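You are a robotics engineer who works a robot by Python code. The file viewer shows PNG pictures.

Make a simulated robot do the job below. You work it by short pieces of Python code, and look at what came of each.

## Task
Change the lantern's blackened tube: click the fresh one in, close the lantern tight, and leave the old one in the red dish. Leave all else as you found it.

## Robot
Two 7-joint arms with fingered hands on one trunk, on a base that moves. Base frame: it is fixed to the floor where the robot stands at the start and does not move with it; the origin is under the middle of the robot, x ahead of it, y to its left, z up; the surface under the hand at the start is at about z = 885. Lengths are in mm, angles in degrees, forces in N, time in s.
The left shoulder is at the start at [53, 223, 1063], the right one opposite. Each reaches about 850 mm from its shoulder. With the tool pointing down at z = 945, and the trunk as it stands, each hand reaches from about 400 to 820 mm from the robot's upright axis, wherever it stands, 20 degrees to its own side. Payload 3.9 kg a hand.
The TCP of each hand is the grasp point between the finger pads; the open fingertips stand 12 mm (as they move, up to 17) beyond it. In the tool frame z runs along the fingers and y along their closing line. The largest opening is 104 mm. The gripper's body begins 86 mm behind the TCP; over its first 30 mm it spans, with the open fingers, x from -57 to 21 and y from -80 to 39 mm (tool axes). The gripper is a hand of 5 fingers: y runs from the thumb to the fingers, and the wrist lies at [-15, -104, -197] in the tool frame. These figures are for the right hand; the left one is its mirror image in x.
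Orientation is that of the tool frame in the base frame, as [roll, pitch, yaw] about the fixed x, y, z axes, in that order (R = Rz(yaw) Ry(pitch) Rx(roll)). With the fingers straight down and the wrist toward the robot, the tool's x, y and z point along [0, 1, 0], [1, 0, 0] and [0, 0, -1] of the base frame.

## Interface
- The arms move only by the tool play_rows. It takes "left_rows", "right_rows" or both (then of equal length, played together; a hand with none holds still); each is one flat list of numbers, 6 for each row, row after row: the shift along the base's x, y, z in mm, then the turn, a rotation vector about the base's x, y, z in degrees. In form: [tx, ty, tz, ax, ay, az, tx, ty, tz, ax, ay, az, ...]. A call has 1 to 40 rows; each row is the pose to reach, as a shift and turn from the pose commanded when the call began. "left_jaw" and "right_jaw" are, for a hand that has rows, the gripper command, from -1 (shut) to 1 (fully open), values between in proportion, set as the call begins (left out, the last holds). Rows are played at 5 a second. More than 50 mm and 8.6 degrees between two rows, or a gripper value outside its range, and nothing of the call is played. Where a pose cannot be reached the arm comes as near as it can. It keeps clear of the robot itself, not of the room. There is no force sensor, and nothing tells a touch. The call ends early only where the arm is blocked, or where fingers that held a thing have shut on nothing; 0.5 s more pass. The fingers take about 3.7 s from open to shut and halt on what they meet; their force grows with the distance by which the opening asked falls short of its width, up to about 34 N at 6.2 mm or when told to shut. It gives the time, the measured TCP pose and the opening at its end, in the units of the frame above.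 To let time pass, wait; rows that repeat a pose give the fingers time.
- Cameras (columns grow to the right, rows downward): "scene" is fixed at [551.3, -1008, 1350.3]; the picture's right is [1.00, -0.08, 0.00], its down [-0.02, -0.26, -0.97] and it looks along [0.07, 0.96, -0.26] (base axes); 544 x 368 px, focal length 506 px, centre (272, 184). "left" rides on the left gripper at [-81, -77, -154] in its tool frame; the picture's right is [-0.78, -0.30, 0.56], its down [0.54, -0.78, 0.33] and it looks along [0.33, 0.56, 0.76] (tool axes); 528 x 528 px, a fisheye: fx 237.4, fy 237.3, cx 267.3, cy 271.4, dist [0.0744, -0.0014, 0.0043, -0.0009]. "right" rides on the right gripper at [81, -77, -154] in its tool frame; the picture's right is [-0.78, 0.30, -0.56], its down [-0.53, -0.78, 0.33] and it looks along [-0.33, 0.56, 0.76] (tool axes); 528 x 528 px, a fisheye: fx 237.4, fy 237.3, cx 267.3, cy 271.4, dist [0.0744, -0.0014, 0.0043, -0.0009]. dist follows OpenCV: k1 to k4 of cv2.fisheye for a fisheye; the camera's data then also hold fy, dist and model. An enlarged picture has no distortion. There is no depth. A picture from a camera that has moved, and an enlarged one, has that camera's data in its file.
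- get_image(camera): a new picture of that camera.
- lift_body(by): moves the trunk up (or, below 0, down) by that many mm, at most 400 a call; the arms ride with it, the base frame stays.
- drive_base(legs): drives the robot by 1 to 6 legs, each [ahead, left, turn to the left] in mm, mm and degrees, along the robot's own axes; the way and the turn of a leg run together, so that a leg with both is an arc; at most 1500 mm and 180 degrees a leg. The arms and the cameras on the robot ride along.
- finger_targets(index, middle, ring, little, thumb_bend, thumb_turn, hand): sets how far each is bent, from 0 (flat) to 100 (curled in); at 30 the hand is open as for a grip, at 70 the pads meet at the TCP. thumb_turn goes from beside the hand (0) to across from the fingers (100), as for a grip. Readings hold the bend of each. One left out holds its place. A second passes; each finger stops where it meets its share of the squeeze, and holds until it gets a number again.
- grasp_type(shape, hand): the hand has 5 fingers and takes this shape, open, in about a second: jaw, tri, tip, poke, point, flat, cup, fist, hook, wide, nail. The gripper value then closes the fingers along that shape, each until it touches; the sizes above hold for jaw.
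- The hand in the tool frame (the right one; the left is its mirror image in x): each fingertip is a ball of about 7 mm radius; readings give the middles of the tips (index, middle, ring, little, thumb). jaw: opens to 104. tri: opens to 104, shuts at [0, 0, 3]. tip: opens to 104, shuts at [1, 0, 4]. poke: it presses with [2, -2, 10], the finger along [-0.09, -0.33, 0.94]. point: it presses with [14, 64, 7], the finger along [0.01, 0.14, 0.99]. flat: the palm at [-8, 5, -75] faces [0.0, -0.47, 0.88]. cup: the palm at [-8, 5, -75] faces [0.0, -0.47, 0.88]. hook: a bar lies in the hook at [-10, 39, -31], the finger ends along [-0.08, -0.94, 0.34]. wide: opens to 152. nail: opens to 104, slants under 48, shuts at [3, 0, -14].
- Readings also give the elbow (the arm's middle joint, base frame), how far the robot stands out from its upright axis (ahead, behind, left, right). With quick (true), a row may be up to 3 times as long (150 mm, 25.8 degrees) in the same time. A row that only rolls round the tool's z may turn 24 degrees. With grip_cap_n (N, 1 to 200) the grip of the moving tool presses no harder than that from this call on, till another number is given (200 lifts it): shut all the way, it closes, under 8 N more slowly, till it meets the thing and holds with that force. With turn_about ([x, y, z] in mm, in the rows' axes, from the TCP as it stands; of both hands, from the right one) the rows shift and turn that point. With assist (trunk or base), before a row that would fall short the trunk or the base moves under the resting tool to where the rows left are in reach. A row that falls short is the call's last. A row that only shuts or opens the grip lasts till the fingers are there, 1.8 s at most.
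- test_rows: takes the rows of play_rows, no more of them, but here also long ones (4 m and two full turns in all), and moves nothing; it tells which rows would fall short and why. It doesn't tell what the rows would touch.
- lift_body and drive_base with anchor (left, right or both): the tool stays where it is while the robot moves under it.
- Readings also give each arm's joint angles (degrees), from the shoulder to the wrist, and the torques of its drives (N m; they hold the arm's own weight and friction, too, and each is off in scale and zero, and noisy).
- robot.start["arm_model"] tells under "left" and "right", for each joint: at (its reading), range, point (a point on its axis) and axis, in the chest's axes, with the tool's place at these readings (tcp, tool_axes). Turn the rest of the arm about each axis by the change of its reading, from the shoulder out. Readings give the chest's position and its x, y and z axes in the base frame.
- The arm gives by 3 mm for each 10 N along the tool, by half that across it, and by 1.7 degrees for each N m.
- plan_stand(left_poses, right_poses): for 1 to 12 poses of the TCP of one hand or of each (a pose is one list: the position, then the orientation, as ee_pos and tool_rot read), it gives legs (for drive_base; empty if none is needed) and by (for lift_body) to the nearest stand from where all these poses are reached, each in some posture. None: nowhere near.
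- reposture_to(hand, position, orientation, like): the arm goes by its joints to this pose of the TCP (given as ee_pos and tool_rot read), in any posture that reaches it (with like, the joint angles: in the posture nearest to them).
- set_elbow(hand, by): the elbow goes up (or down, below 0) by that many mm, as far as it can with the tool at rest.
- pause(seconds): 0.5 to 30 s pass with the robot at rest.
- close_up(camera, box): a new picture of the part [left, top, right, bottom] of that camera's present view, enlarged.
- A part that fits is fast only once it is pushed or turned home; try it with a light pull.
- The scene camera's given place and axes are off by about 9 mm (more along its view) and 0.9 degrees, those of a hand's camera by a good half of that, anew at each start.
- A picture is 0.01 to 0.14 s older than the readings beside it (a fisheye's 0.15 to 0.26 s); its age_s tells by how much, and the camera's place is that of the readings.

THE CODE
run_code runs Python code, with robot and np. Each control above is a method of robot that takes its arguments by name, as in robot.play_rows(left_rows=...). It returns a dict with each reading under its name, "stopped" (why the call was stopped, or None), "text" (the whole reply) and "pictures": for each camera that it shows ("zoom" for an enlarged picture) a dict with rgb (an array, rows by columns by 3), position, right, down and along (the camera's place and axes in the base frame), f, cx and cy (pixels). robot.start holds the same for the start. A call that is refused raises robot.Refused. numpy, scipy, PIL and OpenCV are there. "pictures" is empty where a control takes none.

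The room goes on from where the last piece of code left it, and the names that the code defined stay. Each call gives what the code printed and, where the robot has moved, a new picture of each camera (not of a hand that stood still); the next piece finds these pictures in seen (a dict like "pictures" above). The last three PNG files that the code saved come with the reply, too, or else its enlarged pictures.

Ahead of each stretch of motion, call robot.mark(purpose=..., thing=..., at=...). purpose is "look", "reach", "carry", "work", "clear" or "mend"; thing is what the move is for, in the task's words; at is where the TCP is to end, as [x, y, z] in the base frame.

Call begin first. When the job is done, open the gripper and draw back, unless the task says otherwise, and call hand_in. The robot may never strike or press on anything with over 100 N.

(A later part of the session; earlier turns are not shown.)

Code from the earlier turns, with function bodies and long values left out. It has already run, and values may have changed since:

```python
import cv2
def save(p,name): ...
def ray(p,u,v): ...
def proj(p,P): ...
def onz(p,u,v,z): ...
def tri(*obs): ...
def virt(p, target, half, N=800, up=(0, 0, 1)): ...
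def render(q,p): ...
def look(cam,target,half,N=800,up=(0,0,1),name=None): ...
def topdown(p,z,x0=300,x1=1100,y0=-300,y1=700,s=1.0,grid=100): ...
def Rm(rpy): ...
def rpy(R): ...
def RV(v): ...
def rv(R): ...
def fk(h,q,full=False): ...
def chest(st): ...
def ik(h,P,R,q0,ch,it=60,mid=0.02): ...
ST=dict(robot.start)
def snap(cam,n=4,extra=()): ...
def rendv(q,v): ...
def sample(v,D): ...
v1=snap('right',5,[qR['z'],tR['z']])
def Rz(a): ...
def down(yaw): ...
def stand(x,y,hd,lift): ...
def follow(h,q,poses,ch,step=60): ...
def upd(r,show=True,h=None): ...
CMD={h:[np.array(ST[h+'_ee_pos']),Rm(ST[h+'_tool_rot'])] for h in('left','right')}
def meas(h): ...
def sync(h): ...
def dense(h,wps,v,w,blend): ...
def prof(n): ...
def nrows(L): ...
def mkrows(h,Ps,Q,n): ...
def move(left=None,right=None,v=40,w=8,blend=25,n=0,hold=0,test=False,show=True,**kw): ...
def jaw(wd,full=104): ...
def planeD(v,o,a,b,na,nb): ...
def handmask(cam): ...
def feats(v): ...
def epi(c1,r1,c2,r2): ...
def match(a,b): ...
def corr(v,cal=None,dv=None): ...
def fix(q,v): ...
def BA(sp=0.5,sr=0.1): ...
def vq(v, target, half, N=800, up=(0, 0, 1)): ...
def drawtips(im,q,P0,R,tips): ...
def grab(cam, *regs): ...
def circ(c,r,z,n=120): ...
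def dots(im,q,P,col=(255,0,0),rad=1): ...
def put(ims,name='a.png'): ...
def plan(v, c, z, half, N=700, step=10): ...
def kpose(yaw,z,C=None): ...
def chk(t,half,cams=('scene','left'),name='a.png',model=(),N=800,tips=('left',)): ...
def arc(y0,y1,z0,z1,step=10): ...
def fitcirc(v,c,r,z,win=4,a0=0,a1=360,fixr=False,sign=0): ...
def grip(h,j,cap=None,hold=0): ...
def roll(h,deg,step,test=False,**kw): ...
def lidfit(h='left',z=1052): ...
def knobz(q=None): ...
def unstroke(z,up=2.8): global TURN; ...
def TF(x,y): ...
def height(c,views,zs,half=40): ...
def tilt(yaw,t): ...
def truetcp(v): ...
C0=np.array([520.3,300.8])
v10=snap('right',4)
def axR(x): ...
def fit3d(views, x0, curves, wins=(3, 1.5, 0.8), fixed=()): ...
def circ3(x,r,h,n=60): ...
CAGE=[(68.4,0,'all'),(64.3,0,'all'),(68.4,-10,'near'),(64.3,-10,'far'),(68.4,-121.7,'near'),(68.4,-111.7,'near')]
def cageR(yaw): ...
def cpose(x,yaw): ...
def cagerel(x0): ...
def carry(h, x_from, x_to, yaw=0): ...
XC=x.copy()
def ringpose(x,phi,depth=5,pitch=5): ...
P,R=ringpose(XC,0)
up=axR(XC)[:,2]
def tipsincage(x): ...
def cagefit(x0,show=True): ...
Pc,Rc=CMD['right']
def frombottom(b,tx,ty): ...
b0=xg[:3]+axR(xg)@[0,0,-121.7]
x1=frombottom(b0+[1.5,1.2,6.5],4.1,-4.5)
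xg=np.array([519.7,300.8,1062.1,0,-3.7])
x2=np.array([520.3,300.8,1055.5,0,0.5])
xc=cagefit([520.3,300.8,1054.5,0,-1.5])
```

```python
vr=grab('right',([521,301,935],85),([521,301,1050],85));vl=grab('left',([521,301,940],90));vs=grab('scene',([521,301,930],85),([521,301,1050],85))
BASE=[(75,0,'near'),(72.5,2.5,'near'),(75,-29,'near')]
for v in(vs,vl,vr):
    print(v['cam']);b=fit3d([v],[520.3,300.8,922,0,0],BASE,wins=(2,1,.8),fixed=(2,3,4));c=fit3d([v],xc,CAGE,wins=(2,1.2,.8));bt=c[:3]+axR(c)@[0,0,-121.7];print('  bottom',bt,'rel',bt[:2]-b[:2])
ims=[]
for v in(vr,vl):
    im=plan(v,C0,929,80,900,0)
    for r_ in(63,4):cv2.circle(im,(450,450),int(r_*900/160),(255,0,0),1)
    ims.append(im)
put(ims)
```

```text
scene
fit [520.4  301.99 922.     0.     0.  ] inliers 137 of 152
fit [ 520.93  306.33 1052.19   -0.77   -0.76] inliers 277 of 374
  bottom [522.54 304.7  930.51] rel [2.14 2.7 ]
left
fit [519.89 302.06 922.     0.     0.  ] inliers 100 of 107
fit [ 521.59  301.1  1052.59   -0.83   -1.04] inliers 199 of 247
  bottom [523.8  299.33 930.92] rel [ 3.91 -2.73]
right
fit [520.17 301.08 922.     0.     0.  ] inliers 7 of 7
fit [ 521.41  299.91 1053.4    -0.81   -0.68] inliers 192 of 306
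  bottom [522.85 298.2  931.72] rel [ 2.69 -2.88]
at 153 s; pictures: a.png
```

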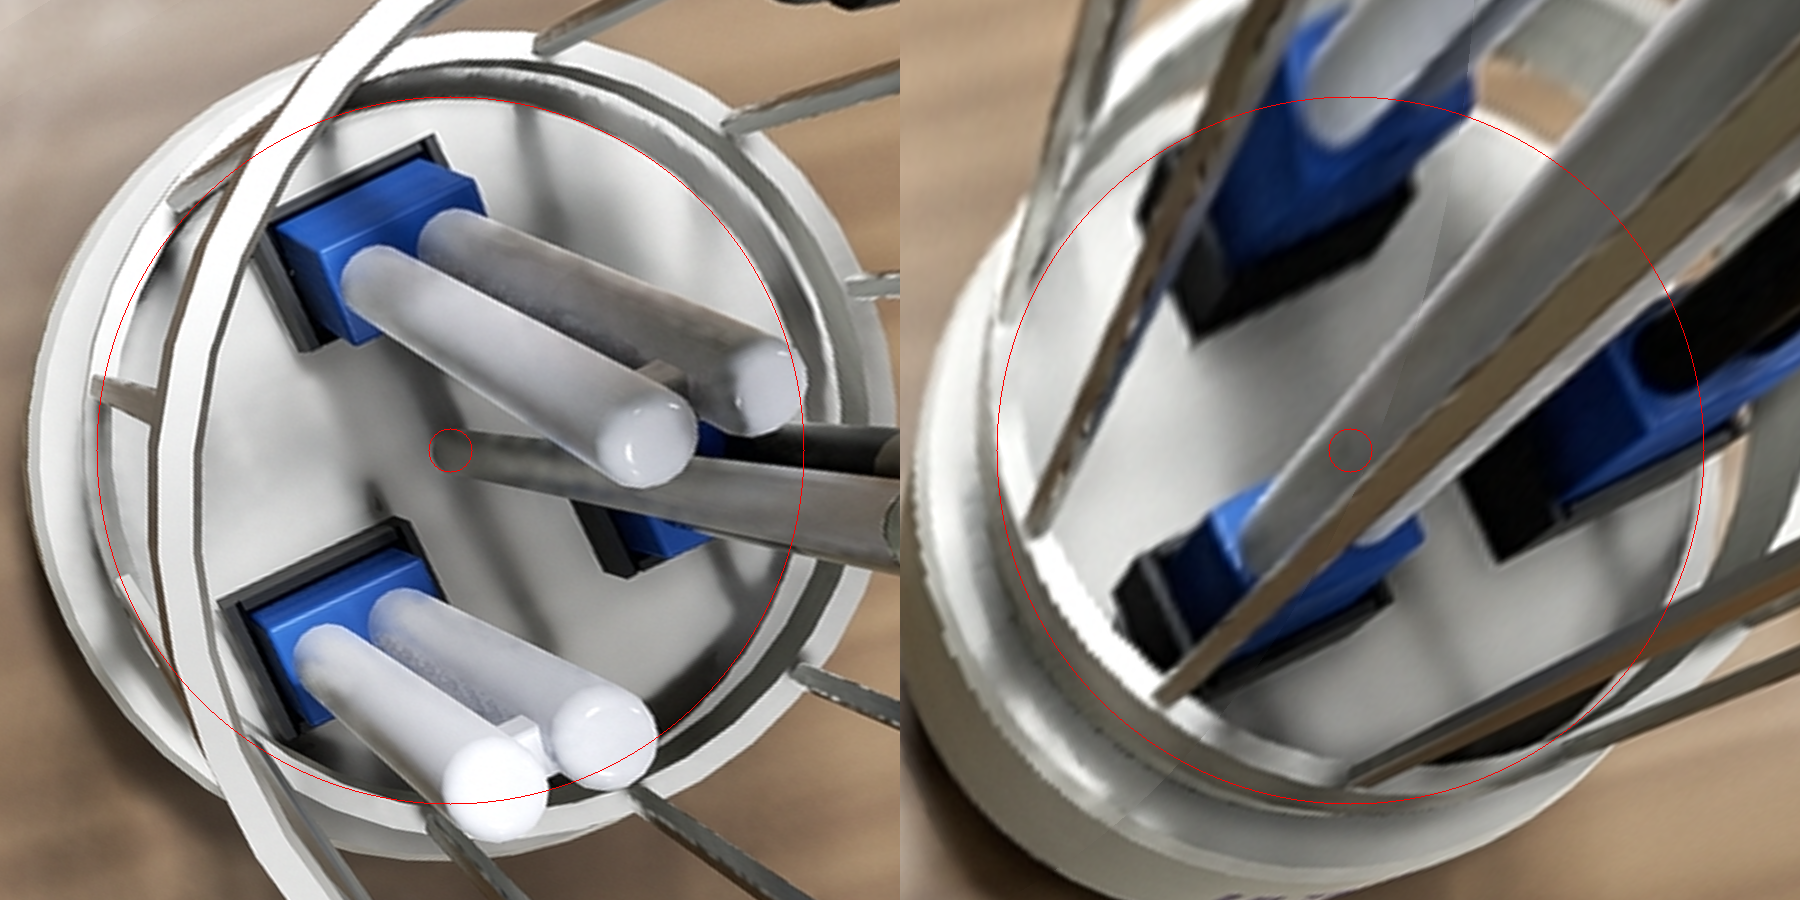

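```python
xg=np.array([521.3,299.9,1053.5,-0.8,-0.8])
move(right=[carry('right',xg,[520.3,300.8,1054,0,0.15]),carry('right',xg,[520.3,300.8,1048.5,0,0.15])],v=2.5,w=.6,blend=0)
xc=cagefit([520.3,300.8,1049,0,0],False)
o=chk([521,301,945],90,cams=('scene','left'),model=[circ(C0,68.4,924.5,60)],tips=(),N=900)
```

```text
rows 6 t 154.2 stopped None
right [ 587.6  304.1 1048.4] [-170.2, -0.4, 90.3] err [0.42 2.16 3.14] [ 0.15 -0.08  0.21] w 0.6 
  q [92.3, 5.1, -92.0, 65.6, -113.8, 82.0, -103.0] tq [11.08, 0.61, 4.82, -0.21, -0.07, 0.55, -0.08] 
  tips [[5.3, 1.8, 3.0], [-8.0, 7.0, 3.1], [-25.5, -4.3, -64.7], [-37.3, -5.6, -70.1], [-4.9, -8.1, 1.8]] [71.0, 70.0, 100.0, 100.0, 69.0, 100.0]
fit [ 518.96  297.57 1051.72   -0.5    -0.35] inliers 190 of 307
fit [ 519.02  297.57 1051.81   -0.44   -0.31] inliers 128 of 197
fit [ 519.69  297.24 1051.41   -0.41   -1.24] inliers 76 of 138
cage in tool [ -6.49 -67.47   8.55] [  0.9 -10.1] bottom [519.71 296.51 930.03]
tips r [70.07 74.15 59.59] h [-7.65 -8.93 -4.72]
at 154 s; pictures: scene, right, a.png
```

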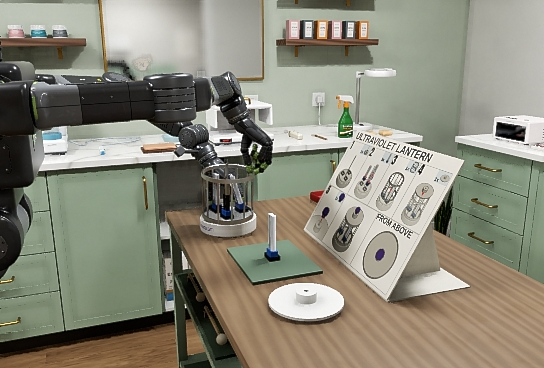

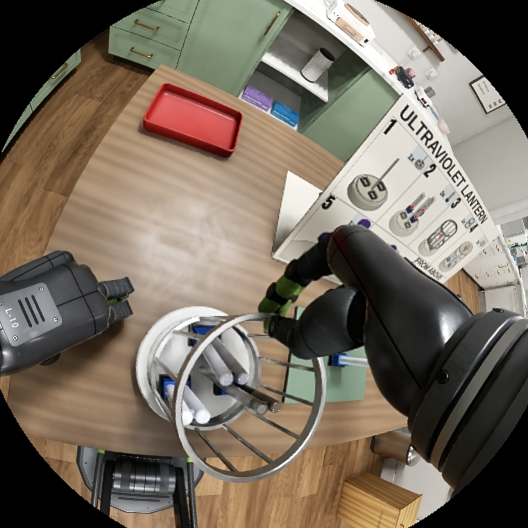

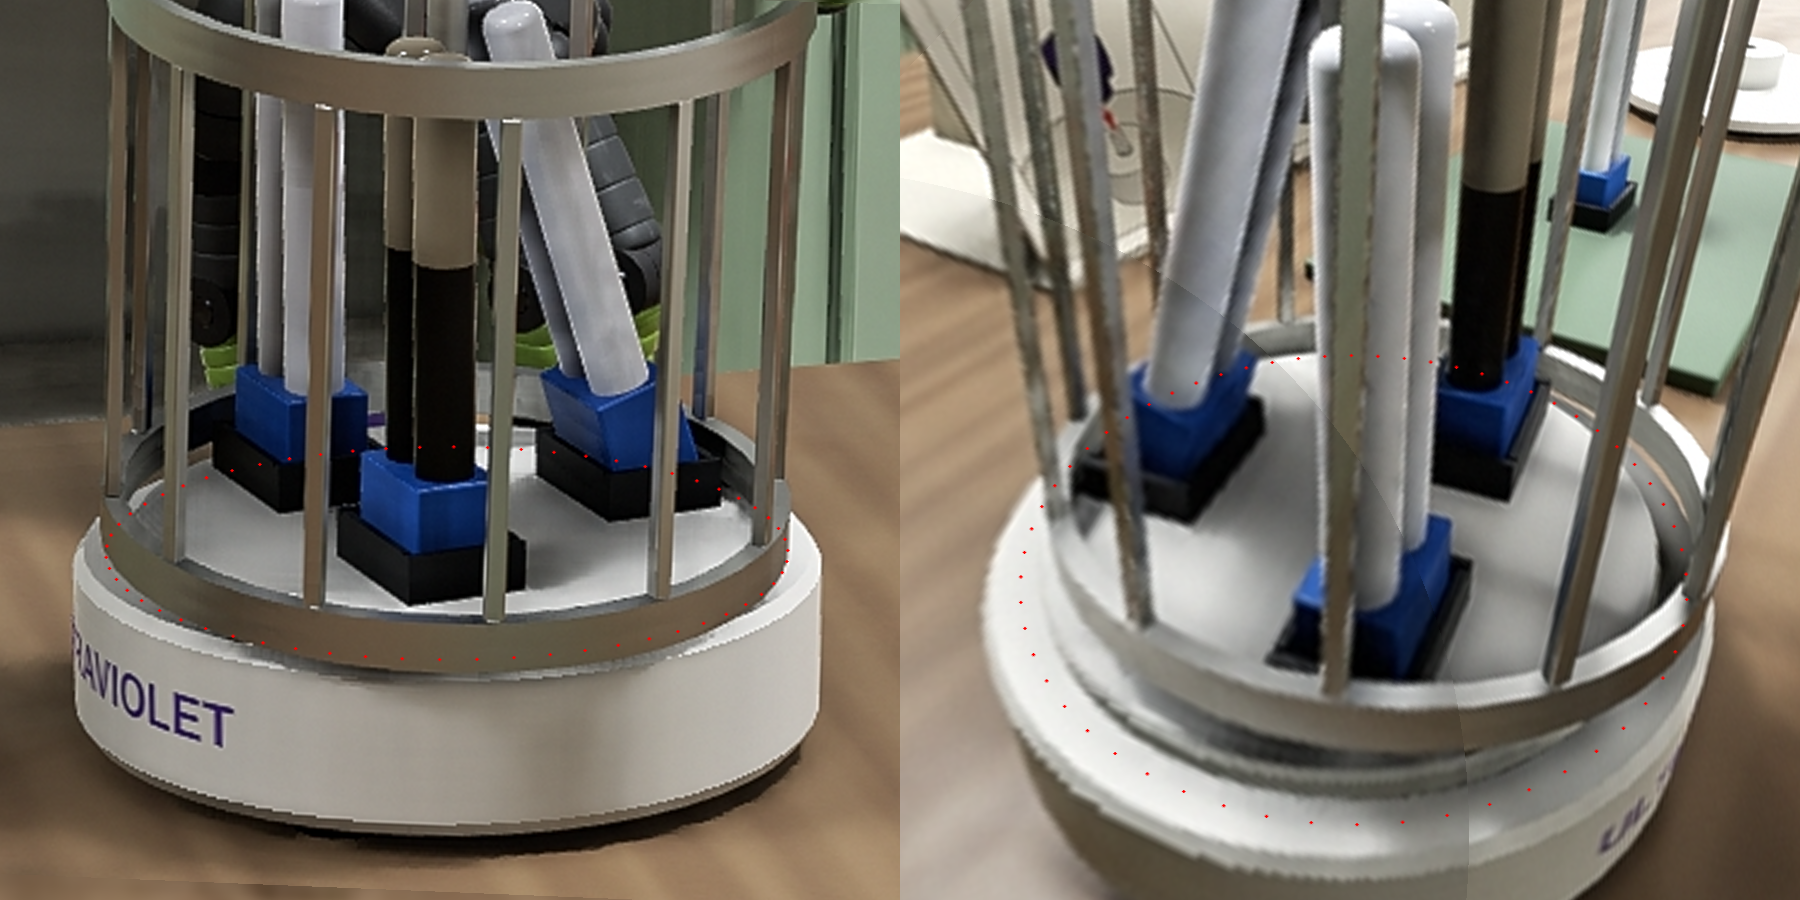

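```python
xc=cagefit([522,283,1051,6,1])
o=chk(CMD['right'][0],45,cams=('scene','right'),tips=('right',),N=900)
```

```text
fit [ 524.14  281.17 1051.53    4.68    1.82] inliers 496 of 669
fit [ 523.94  281.17 1051.58    4.7     1.89] inliers 284 of 378
fit [ 524.47  281.15 1051.41    4.67    1.95] inliers 247 of 317
cage in tool [-22.6  -62.86   7.65] [-4.28 -7.95] bottom [520.28 291.09 930.3 ]
tips r [70.3  71.25 57.77] h [-6.32 -6.14 -3.02]
at 154 s; pictures: b.png, a.png
```

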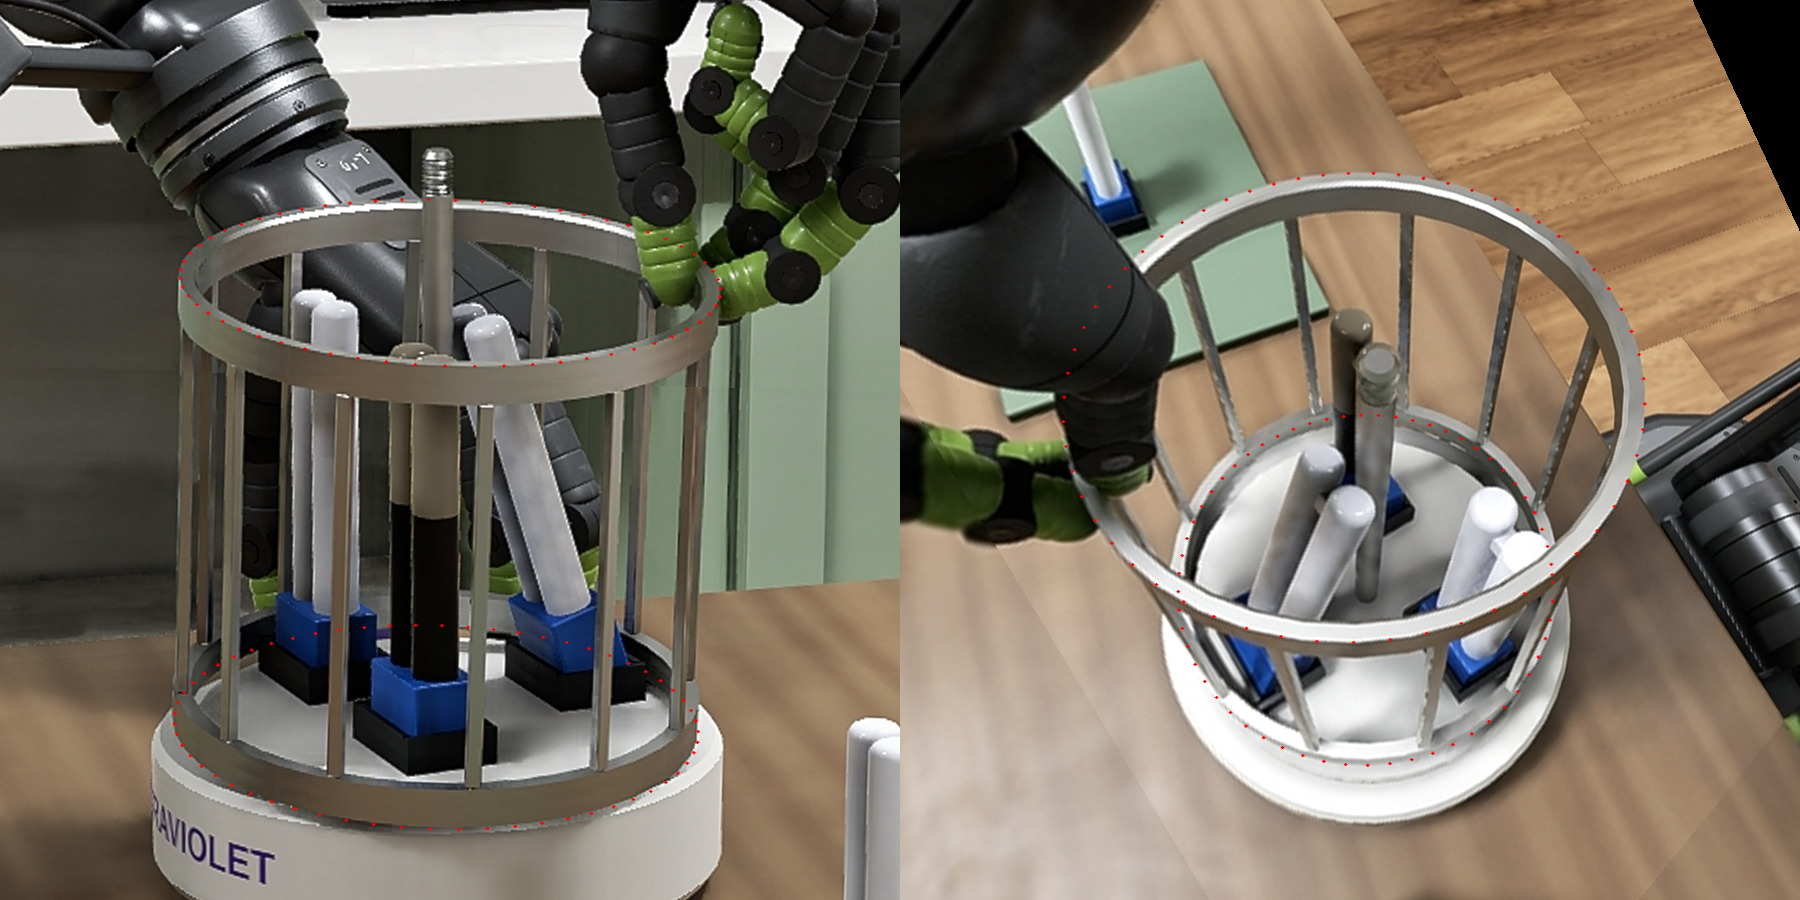

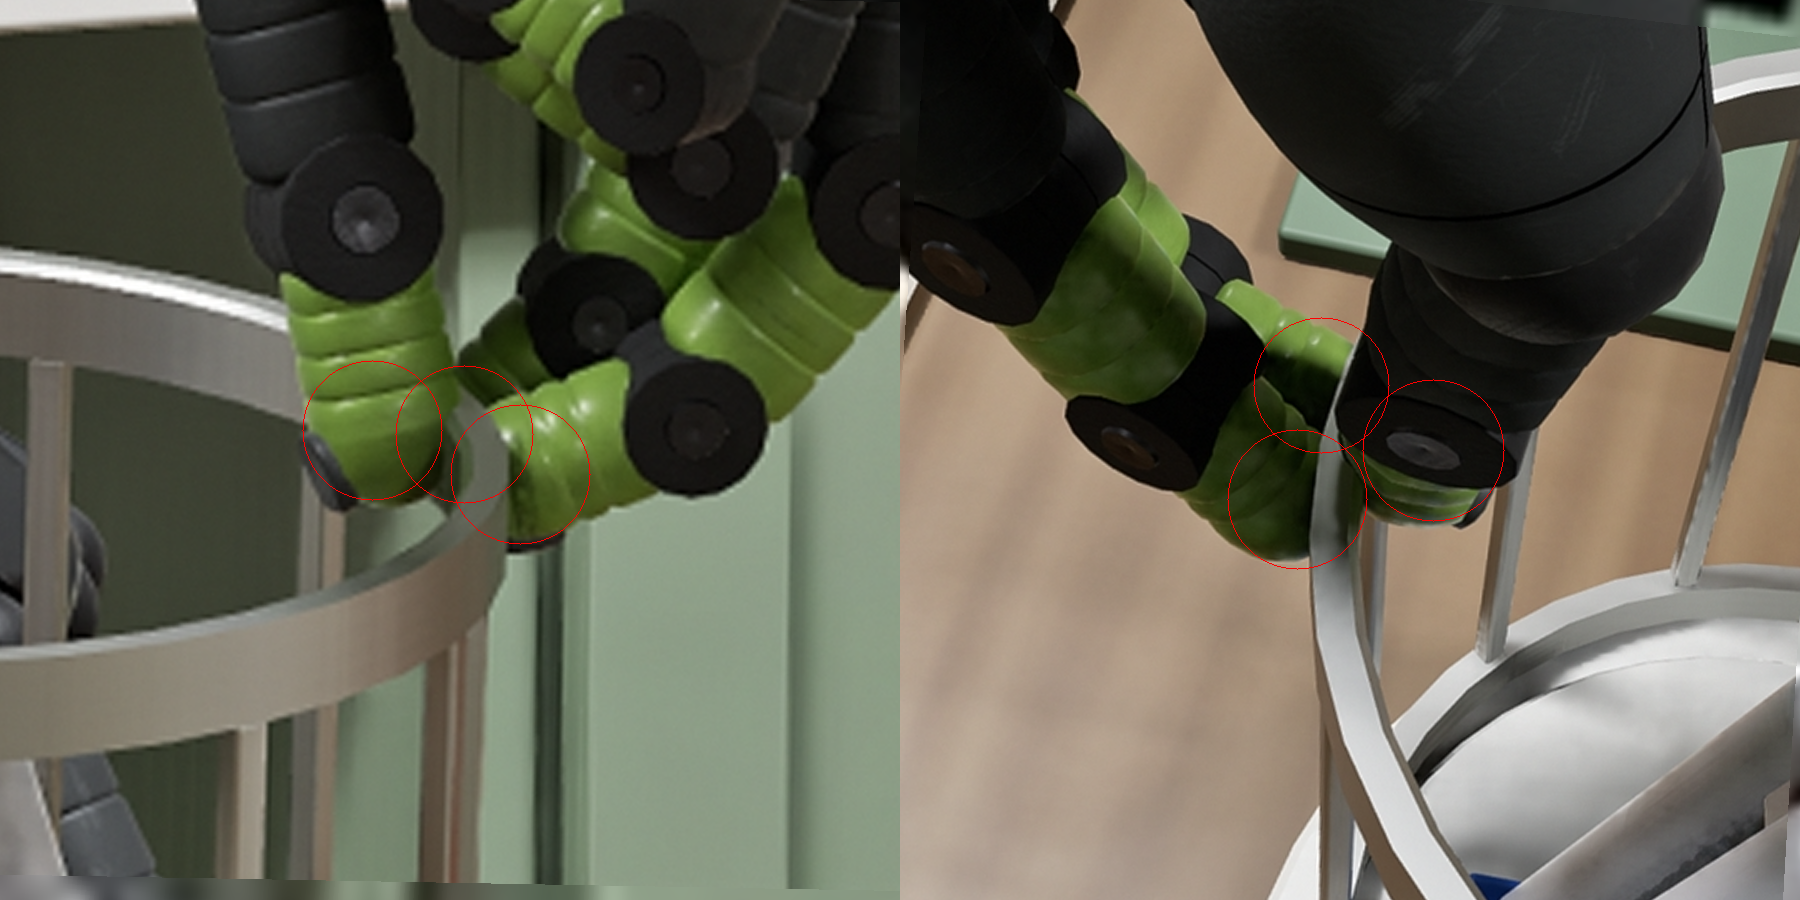

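```python
robot.mark(purpose='mend',thing='lantern cage',at=[586,302,1090])
Pc,Rc=CMD['right']
move(right=[(Pc+[-1,0,3],None)],right_jaw=jaw(28),hold=5)
move(right=[(Pc+[2,0,45],None)],v=15)
xc=cagefit([522,285,1050,3,0.5])
o=chk([521,301,945],90,cams=('scene','left'),model=[circ(C0,68.4,924.5,60)],tips=(),N=900)
```

```text
rows 1 t 155.9 stopped None
right [ 585.7  302.  1046.5] [-170.0, -0.1, 90.2] err [-0.48  0.06 -1.76] [-0.15  0.12  0.11] w 27.2 
  q [92.4, 5.2, -92.0, 66.1, -113.6, 82.5, -102.6] tq [13.29, -0.09, 7.2, 0.06, -0.43, -0.06, -0.02] 
  tips [[8.6, 20.9, 3.8], [-9.8, 21.5, 4.3], [-24.9, -6.8, -55.9], [-36.8, -8.1, -63.4], [0.0, -22.1, 3.1]] [59.0, 59.0, 95.0, 97.0, 60.0, 100.0]
rows 4 t 157.1 stopped None
right [ 587.7  302.6 1091.6] [-169.9, 0.0, 90.2] err [-1.48  0.66  1.34] [-0.25  0.22  0.11] w 26.9 
  q [96.2, 4.8, -90.0, 64.5, -110.8, 85.5, -105.2] tq [13.52, 0.96, 7.13, 0.06, -0.43, 0.0, 0.01] 
  tips [[8.6, 20.9, 3.8], [-9.8, 21.5, 4.3], [-25.9, -6.8, -55.5], [-37.0, -8.7, -61.6], [0.0, -22.1, 3.1]] [59.0, 59.0, 95.0, 96.0, 60.0, 100.0]
fit [ 520.23  281.06 1050.33    4.19    0.03] inliers 495 of 726
fit [ 520.1   281.06 1050.34    4.25    0.06] inliers 281 of 386
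fit [ 520.41  281.12 1050.43    4.12    0.13] inliers 241 of 336
cage in tool [-21.24 -59.1   52.34] [ -4.18 -10.  ] bottom [520.16 289.94 928.95]
tips r [92.96 88.79 51.08] h [31.7  32.43 40.45]
at 157 s; pictures: scene, right, b.png, a.png
```

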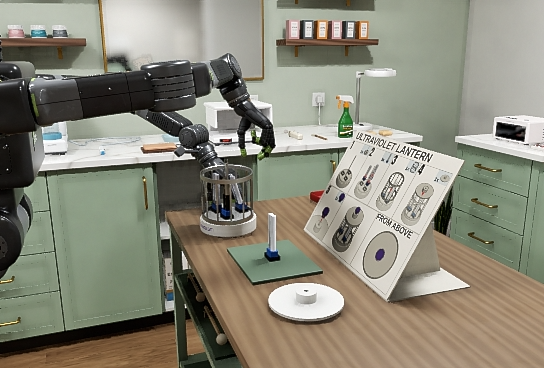

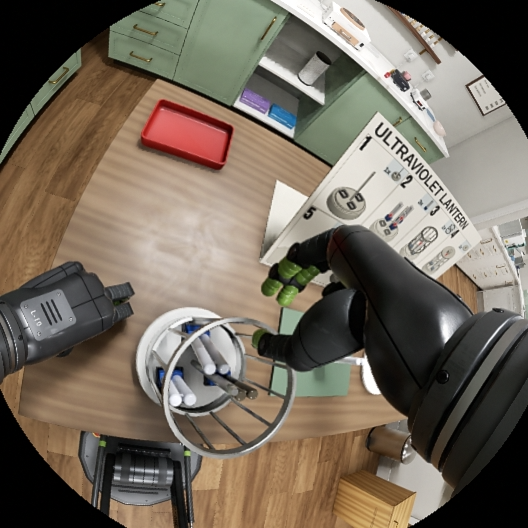

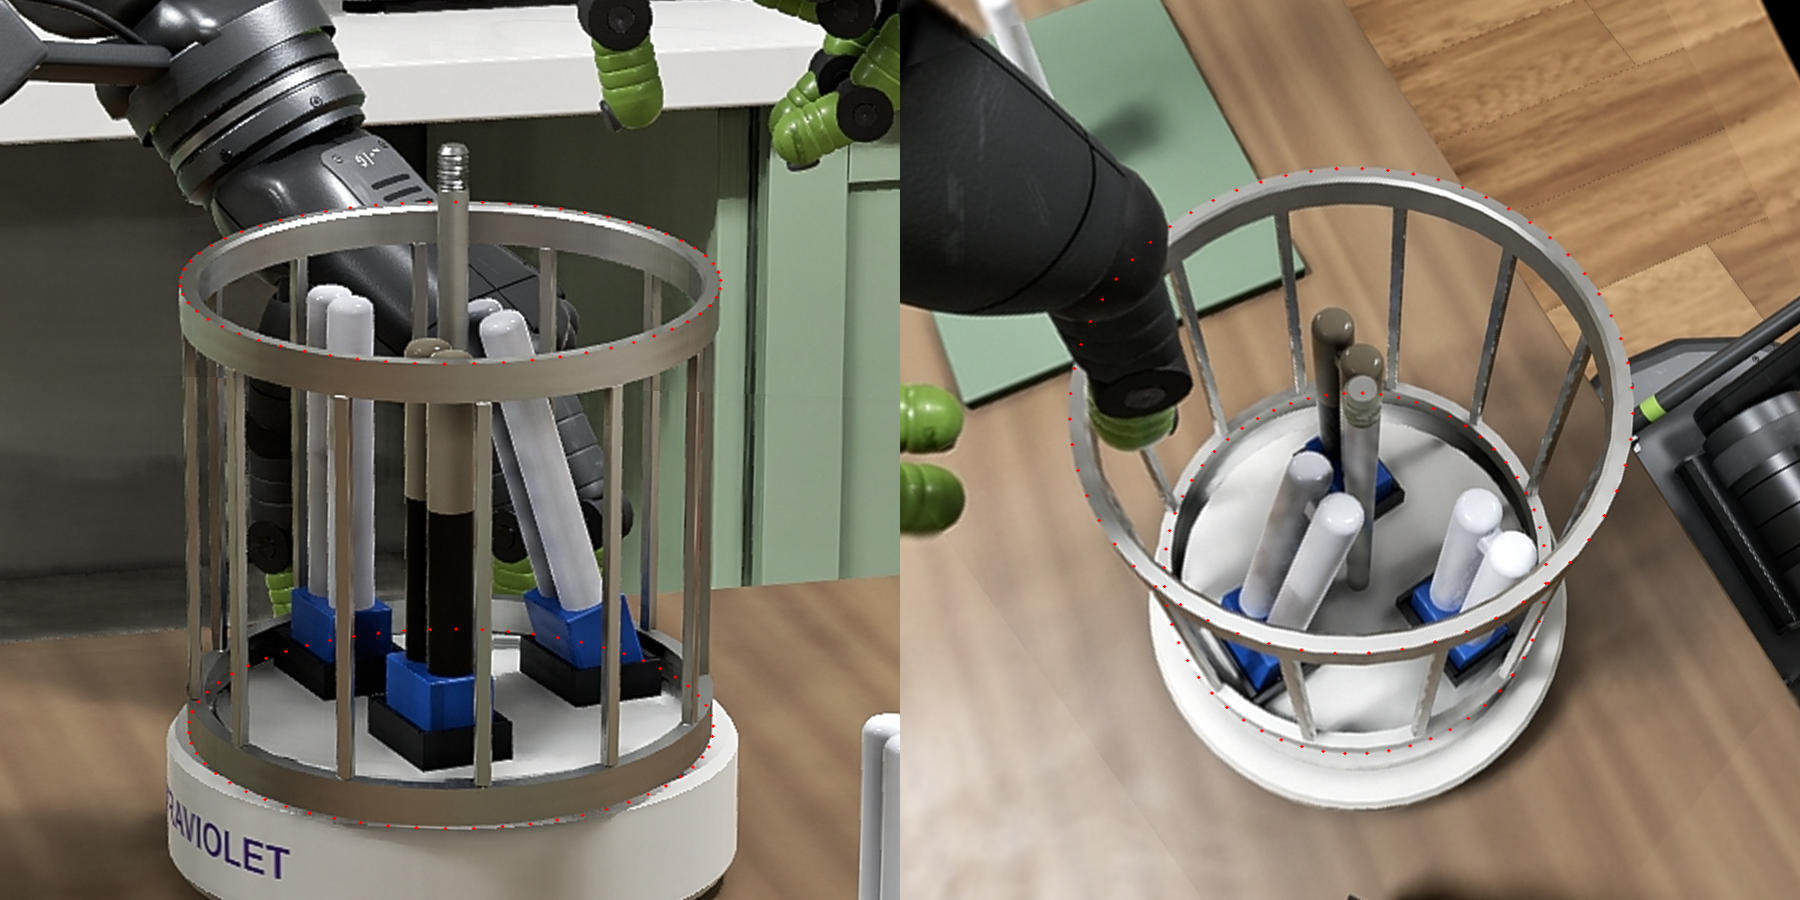

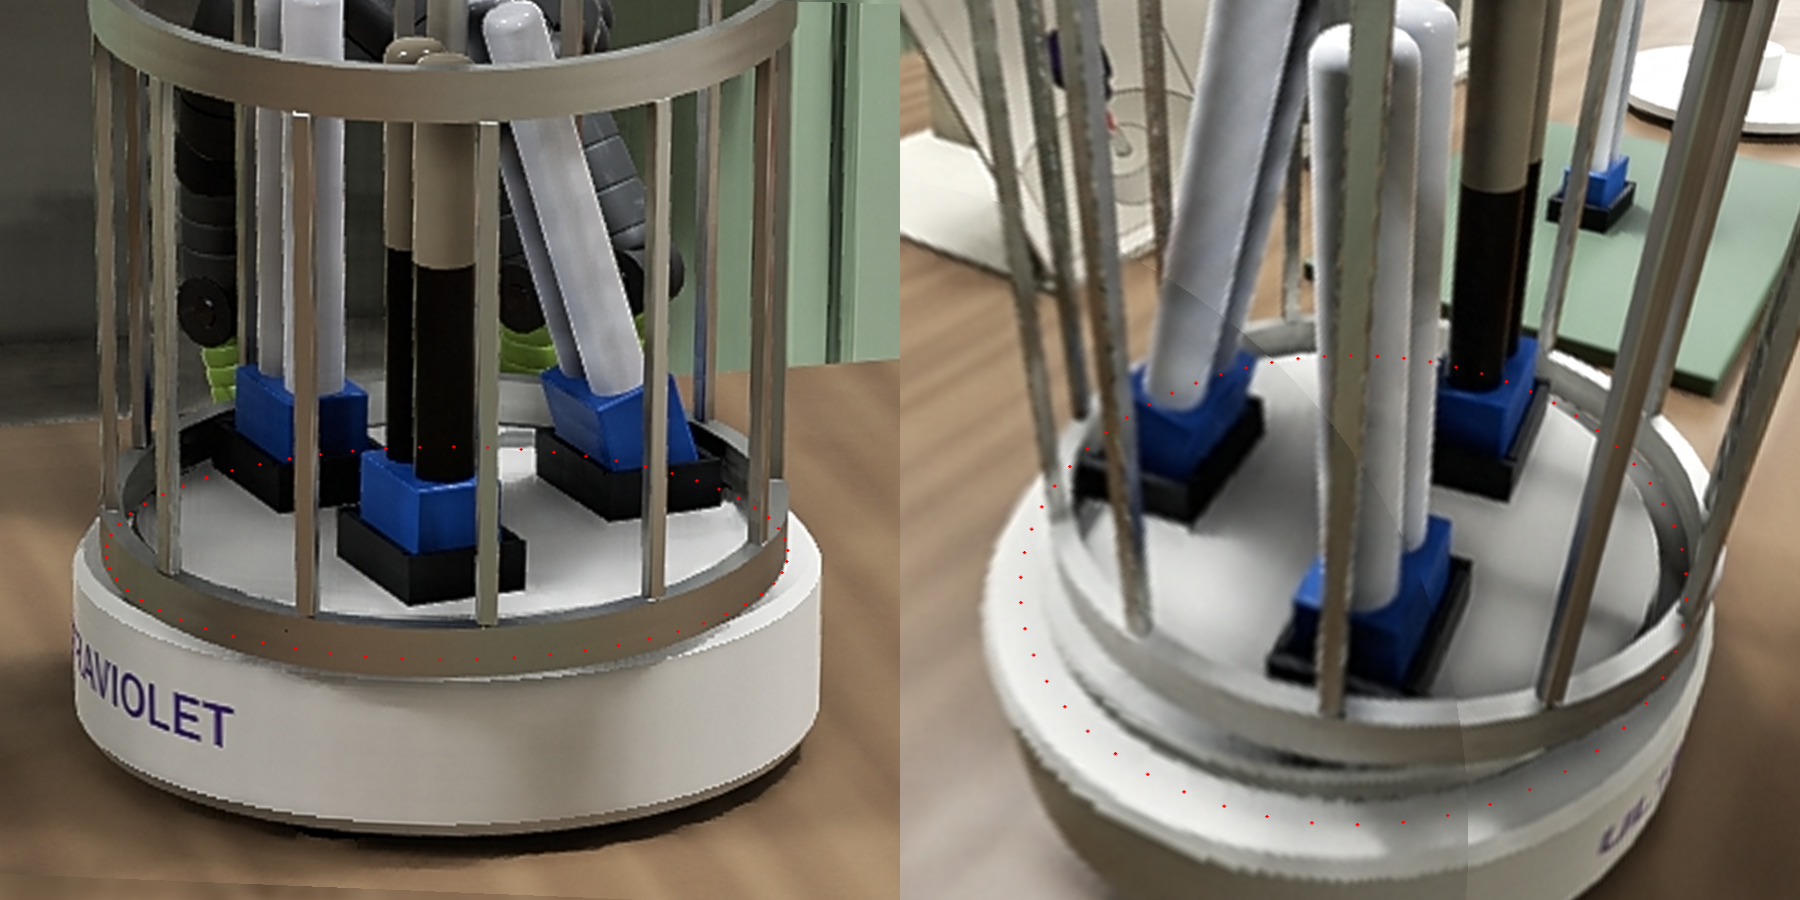

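```python
robot.mark(purpose='mend',thing='lantern cage',at=[520,225,934])
Rt=tilt(90,30)
wr=[([560,200,1092],tilt(90,15)),([520.5,185,1020],Rt),([520.5,200,935],Rt)]
move(right=wr,test=True)
r=upd(robot.grasp_type(shape='tip',hand='right'),h='right');print(ST['right_fingertips'],ST['right_bend'])
move(right=wr,right_jaw=jaw(5),v=22,blend=20)
o=chk([520,215,940],55,cams=('scene','right'),model=[circ3(xc,68.4,-121.7,120),circ3(xc,68.4,-111.7,120)],tips=('right',),N=900)
P,R=meas('right');print(P+np.array(ST['right_fingertips'])@R.T)
```

```text
9 rows: every row is in reach
right fingertips at the last pose, as now bent (base frame): [[541.0, 210.0, 936.0], [541.0, 194.0, 927.0], [513.0, 151.0, 970.0], [511.0, 137.0, 970.0], [498.0, 201.0, 932.0]]
t 158.0 stopped None
right [588.0, 302.1, 1091.7] [-170.0, -0.1, 90.1] w 98.0 q [96.2, 4.9, -90.1, 64.6, -110.8, 85.4, -105.1] tq [13.18, 0.34, 7.02, -0.01, -0.44, -0.06, -0.03]
[[1.2, 57.5, 2.9], [-8.5, -4.1, -44.1], [-25.9, -6.8, -55.5], [-37.0, -8.7, -61.6], [0.7, -59.1, 1.4]] [31.0, 91.0, 95.0, 96.0, 33.0, 99.0]
rows 14 t 161.6 stopped None
right [519.7 199.5 936.3] [179.8, -29.8, 90.1] err [-0.8 -0.5  1.3] [-0.2  -0.17  0.  ] w 4.8 
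  q [68.9, 41.1, -93.2, 112.4, -155.7, 58.3, -65.2] tq [9.76, 1.49, 8.21, 3.05, -0.58, -0.07, -0.02] 
  tips [[0.6, 9.3, 4.6], [-9.1, -4.4, -46.8], [-25.9, -6.8, -55.5], [-36.3, -8.3, -62.3], [0.3, -10.0, 2.8]] [68.0, 93.0, 95.0, 96.0, 69.0, 100.0]
[[529.01 202.31 932.63]
 [515.19 168.34 972.38]
 [512.79 149.44 971.57]
 [511.29 137.04 972.3 ]
 [509.71 201.15 933.99]]
at 162 s; pictures: scene, right, a.png
```

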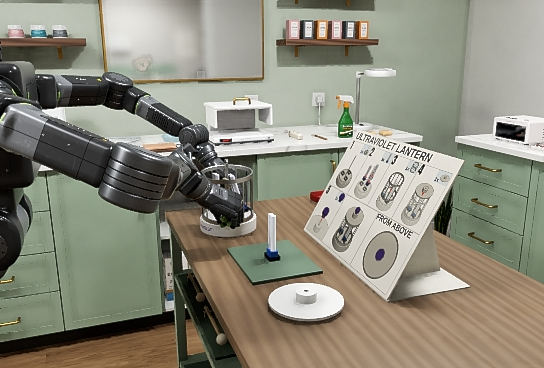

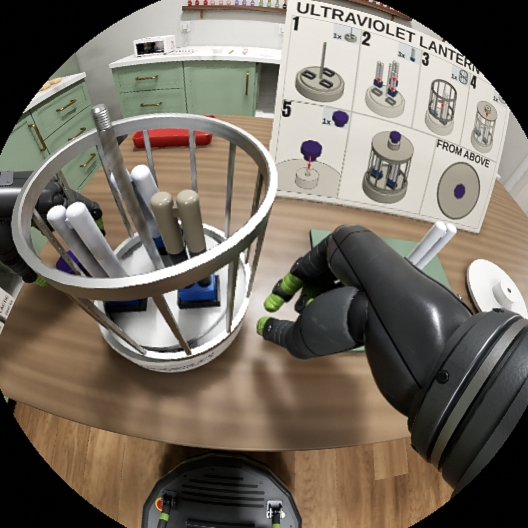

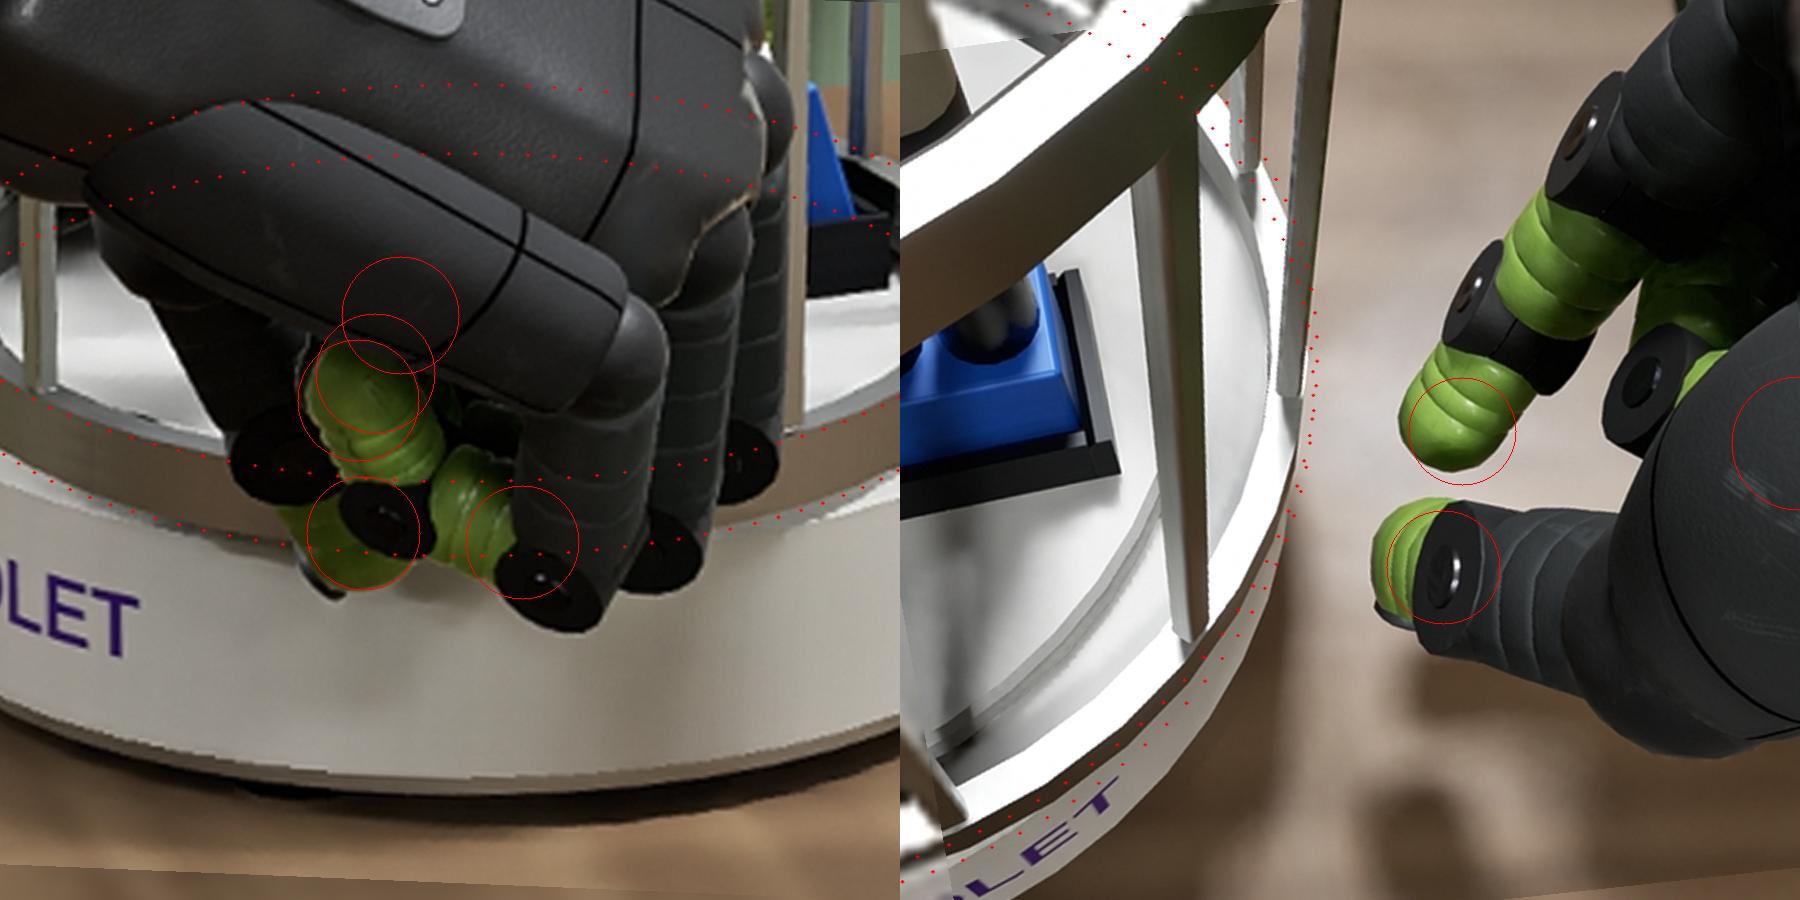

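```python
move(right=[([520.8,211,933.6],None),([520.8,224.5,933.8],None)],v=3.5,blend=2)
xc=cagefit([520.3,300.8,1046.5,0,0])
o=chk([521,301,945],90,cams=('scene','left'),model=[circ(C0,68.4,924.5,60)],tips=(),N=900)
```

```text
rows 9 t 163.8 stopped None
right [519.9 222.1 935.4] [179.8, -29.9, 90.1] err [-0.9 -2.4  1.6] [-0.1  -0.17  0.  ] w 5.0 
  q [68.8, 36.9, -92.8, 109.5, -155.7, 59.6, -64.8] tq [9.78, 0.18, 7.2, 2.68, -0.35, -0.34, -0.06] 
  tips [[0.6, 9.3, 4.6], [-9.1, -4.4, -46.8], [-25.9, -6.8, -55.5], [-36.3, -8.3, -62.3], [-1.2, -9.7, 3.7]] [69.0, 93.0, 95.0, 96.0, 69.0, 100.0]
fit [ 520.98  301.2  1046.58   -0.15   -0.12] inliers 454 of 687
fit [ 520.9   301.2  1046.6    -0.09   -0.02] inliers 219 of 327
fit [ 520.86  301.3  1046.57   -0.44   -0.42] inliers 249 of 339
cage in tool [124.07   1.29 -56.89] [28.69  0.06] bottom [521.23 300.89 924.88]
tips r [ 75.87 110.    78.35] h [-115.48  -75.96 -115.53]
at 164 s; pictures: scene, right, b.png, a.png
```

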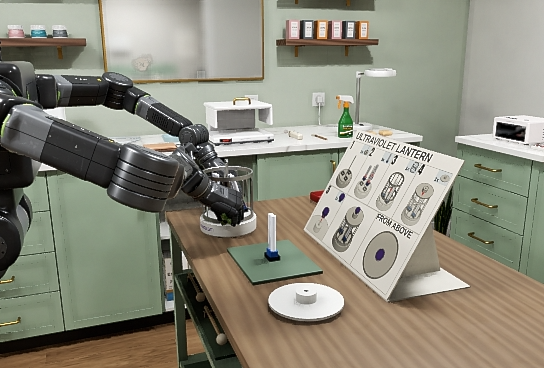

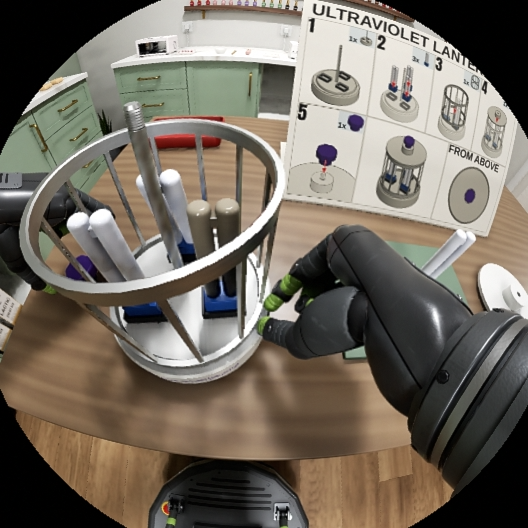

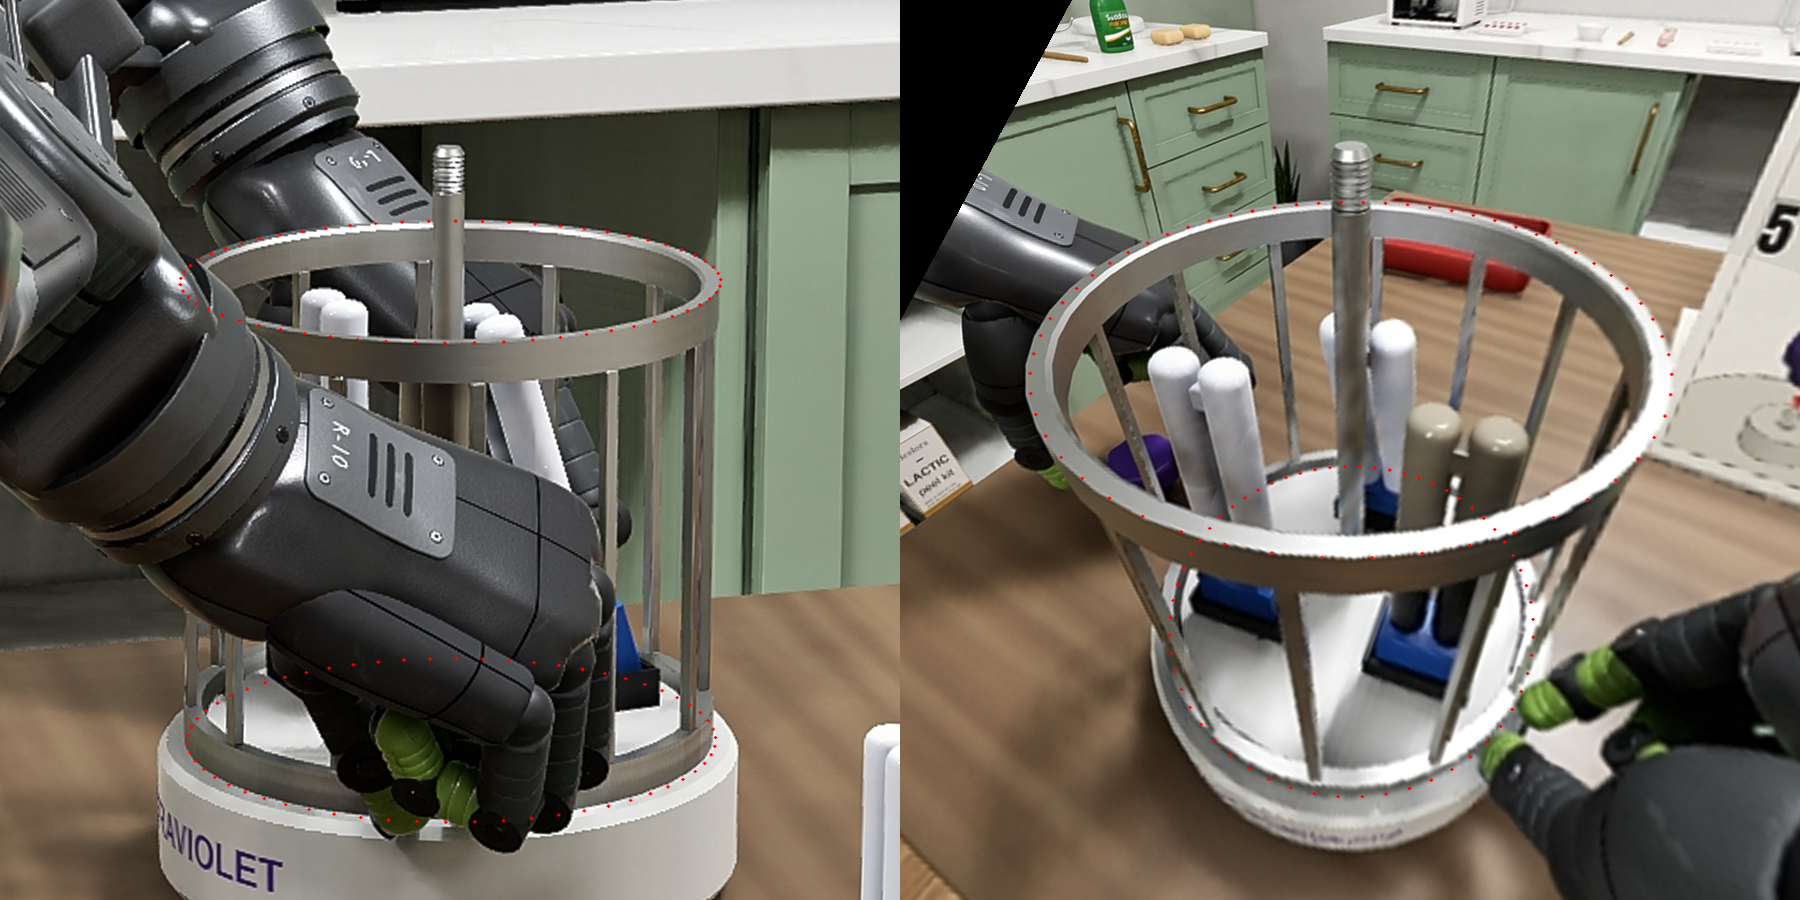

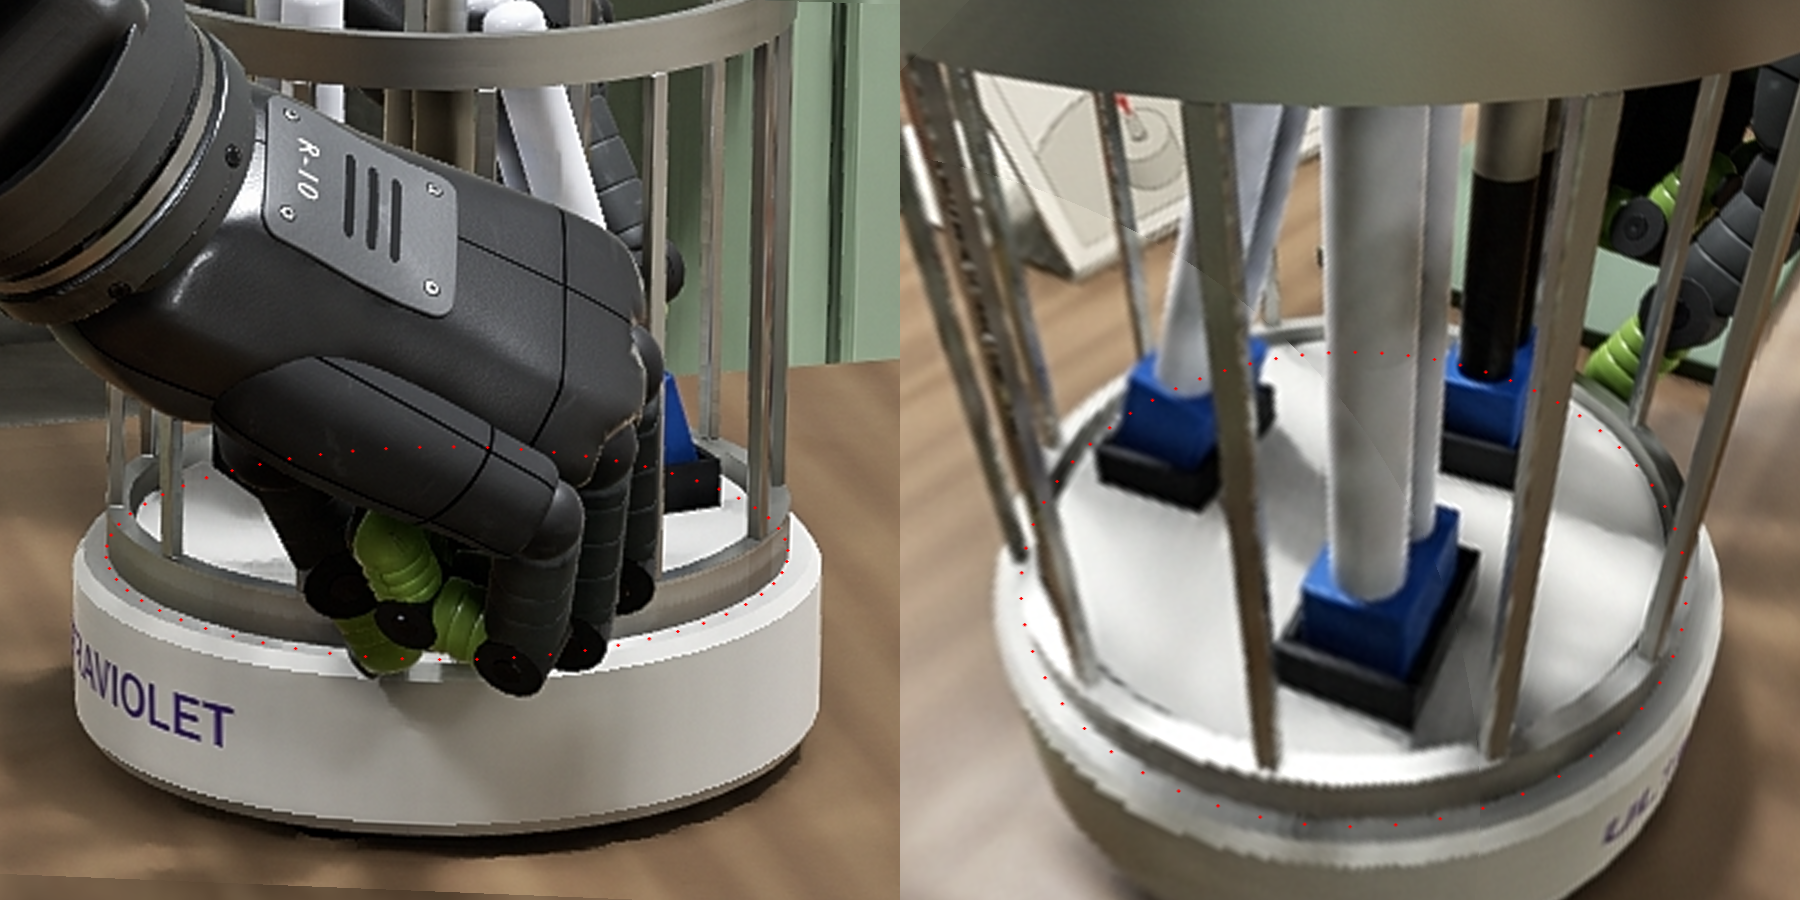

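```python
v11=grab('right',([525,300,1020],55),([525,290,950],60))
qa=vq(v10,[521,301,1025],60,800);qb=vq(v11,[521,301,1025],60,800)
put([qa['rgb'],qb['rgb']])
put([plan(v10,C0,940,65,1040,10),plan(v1,[621,70],904,32.5,1040,10)],'b.png')
```

```text
at 164 s; pictures: a.png
```

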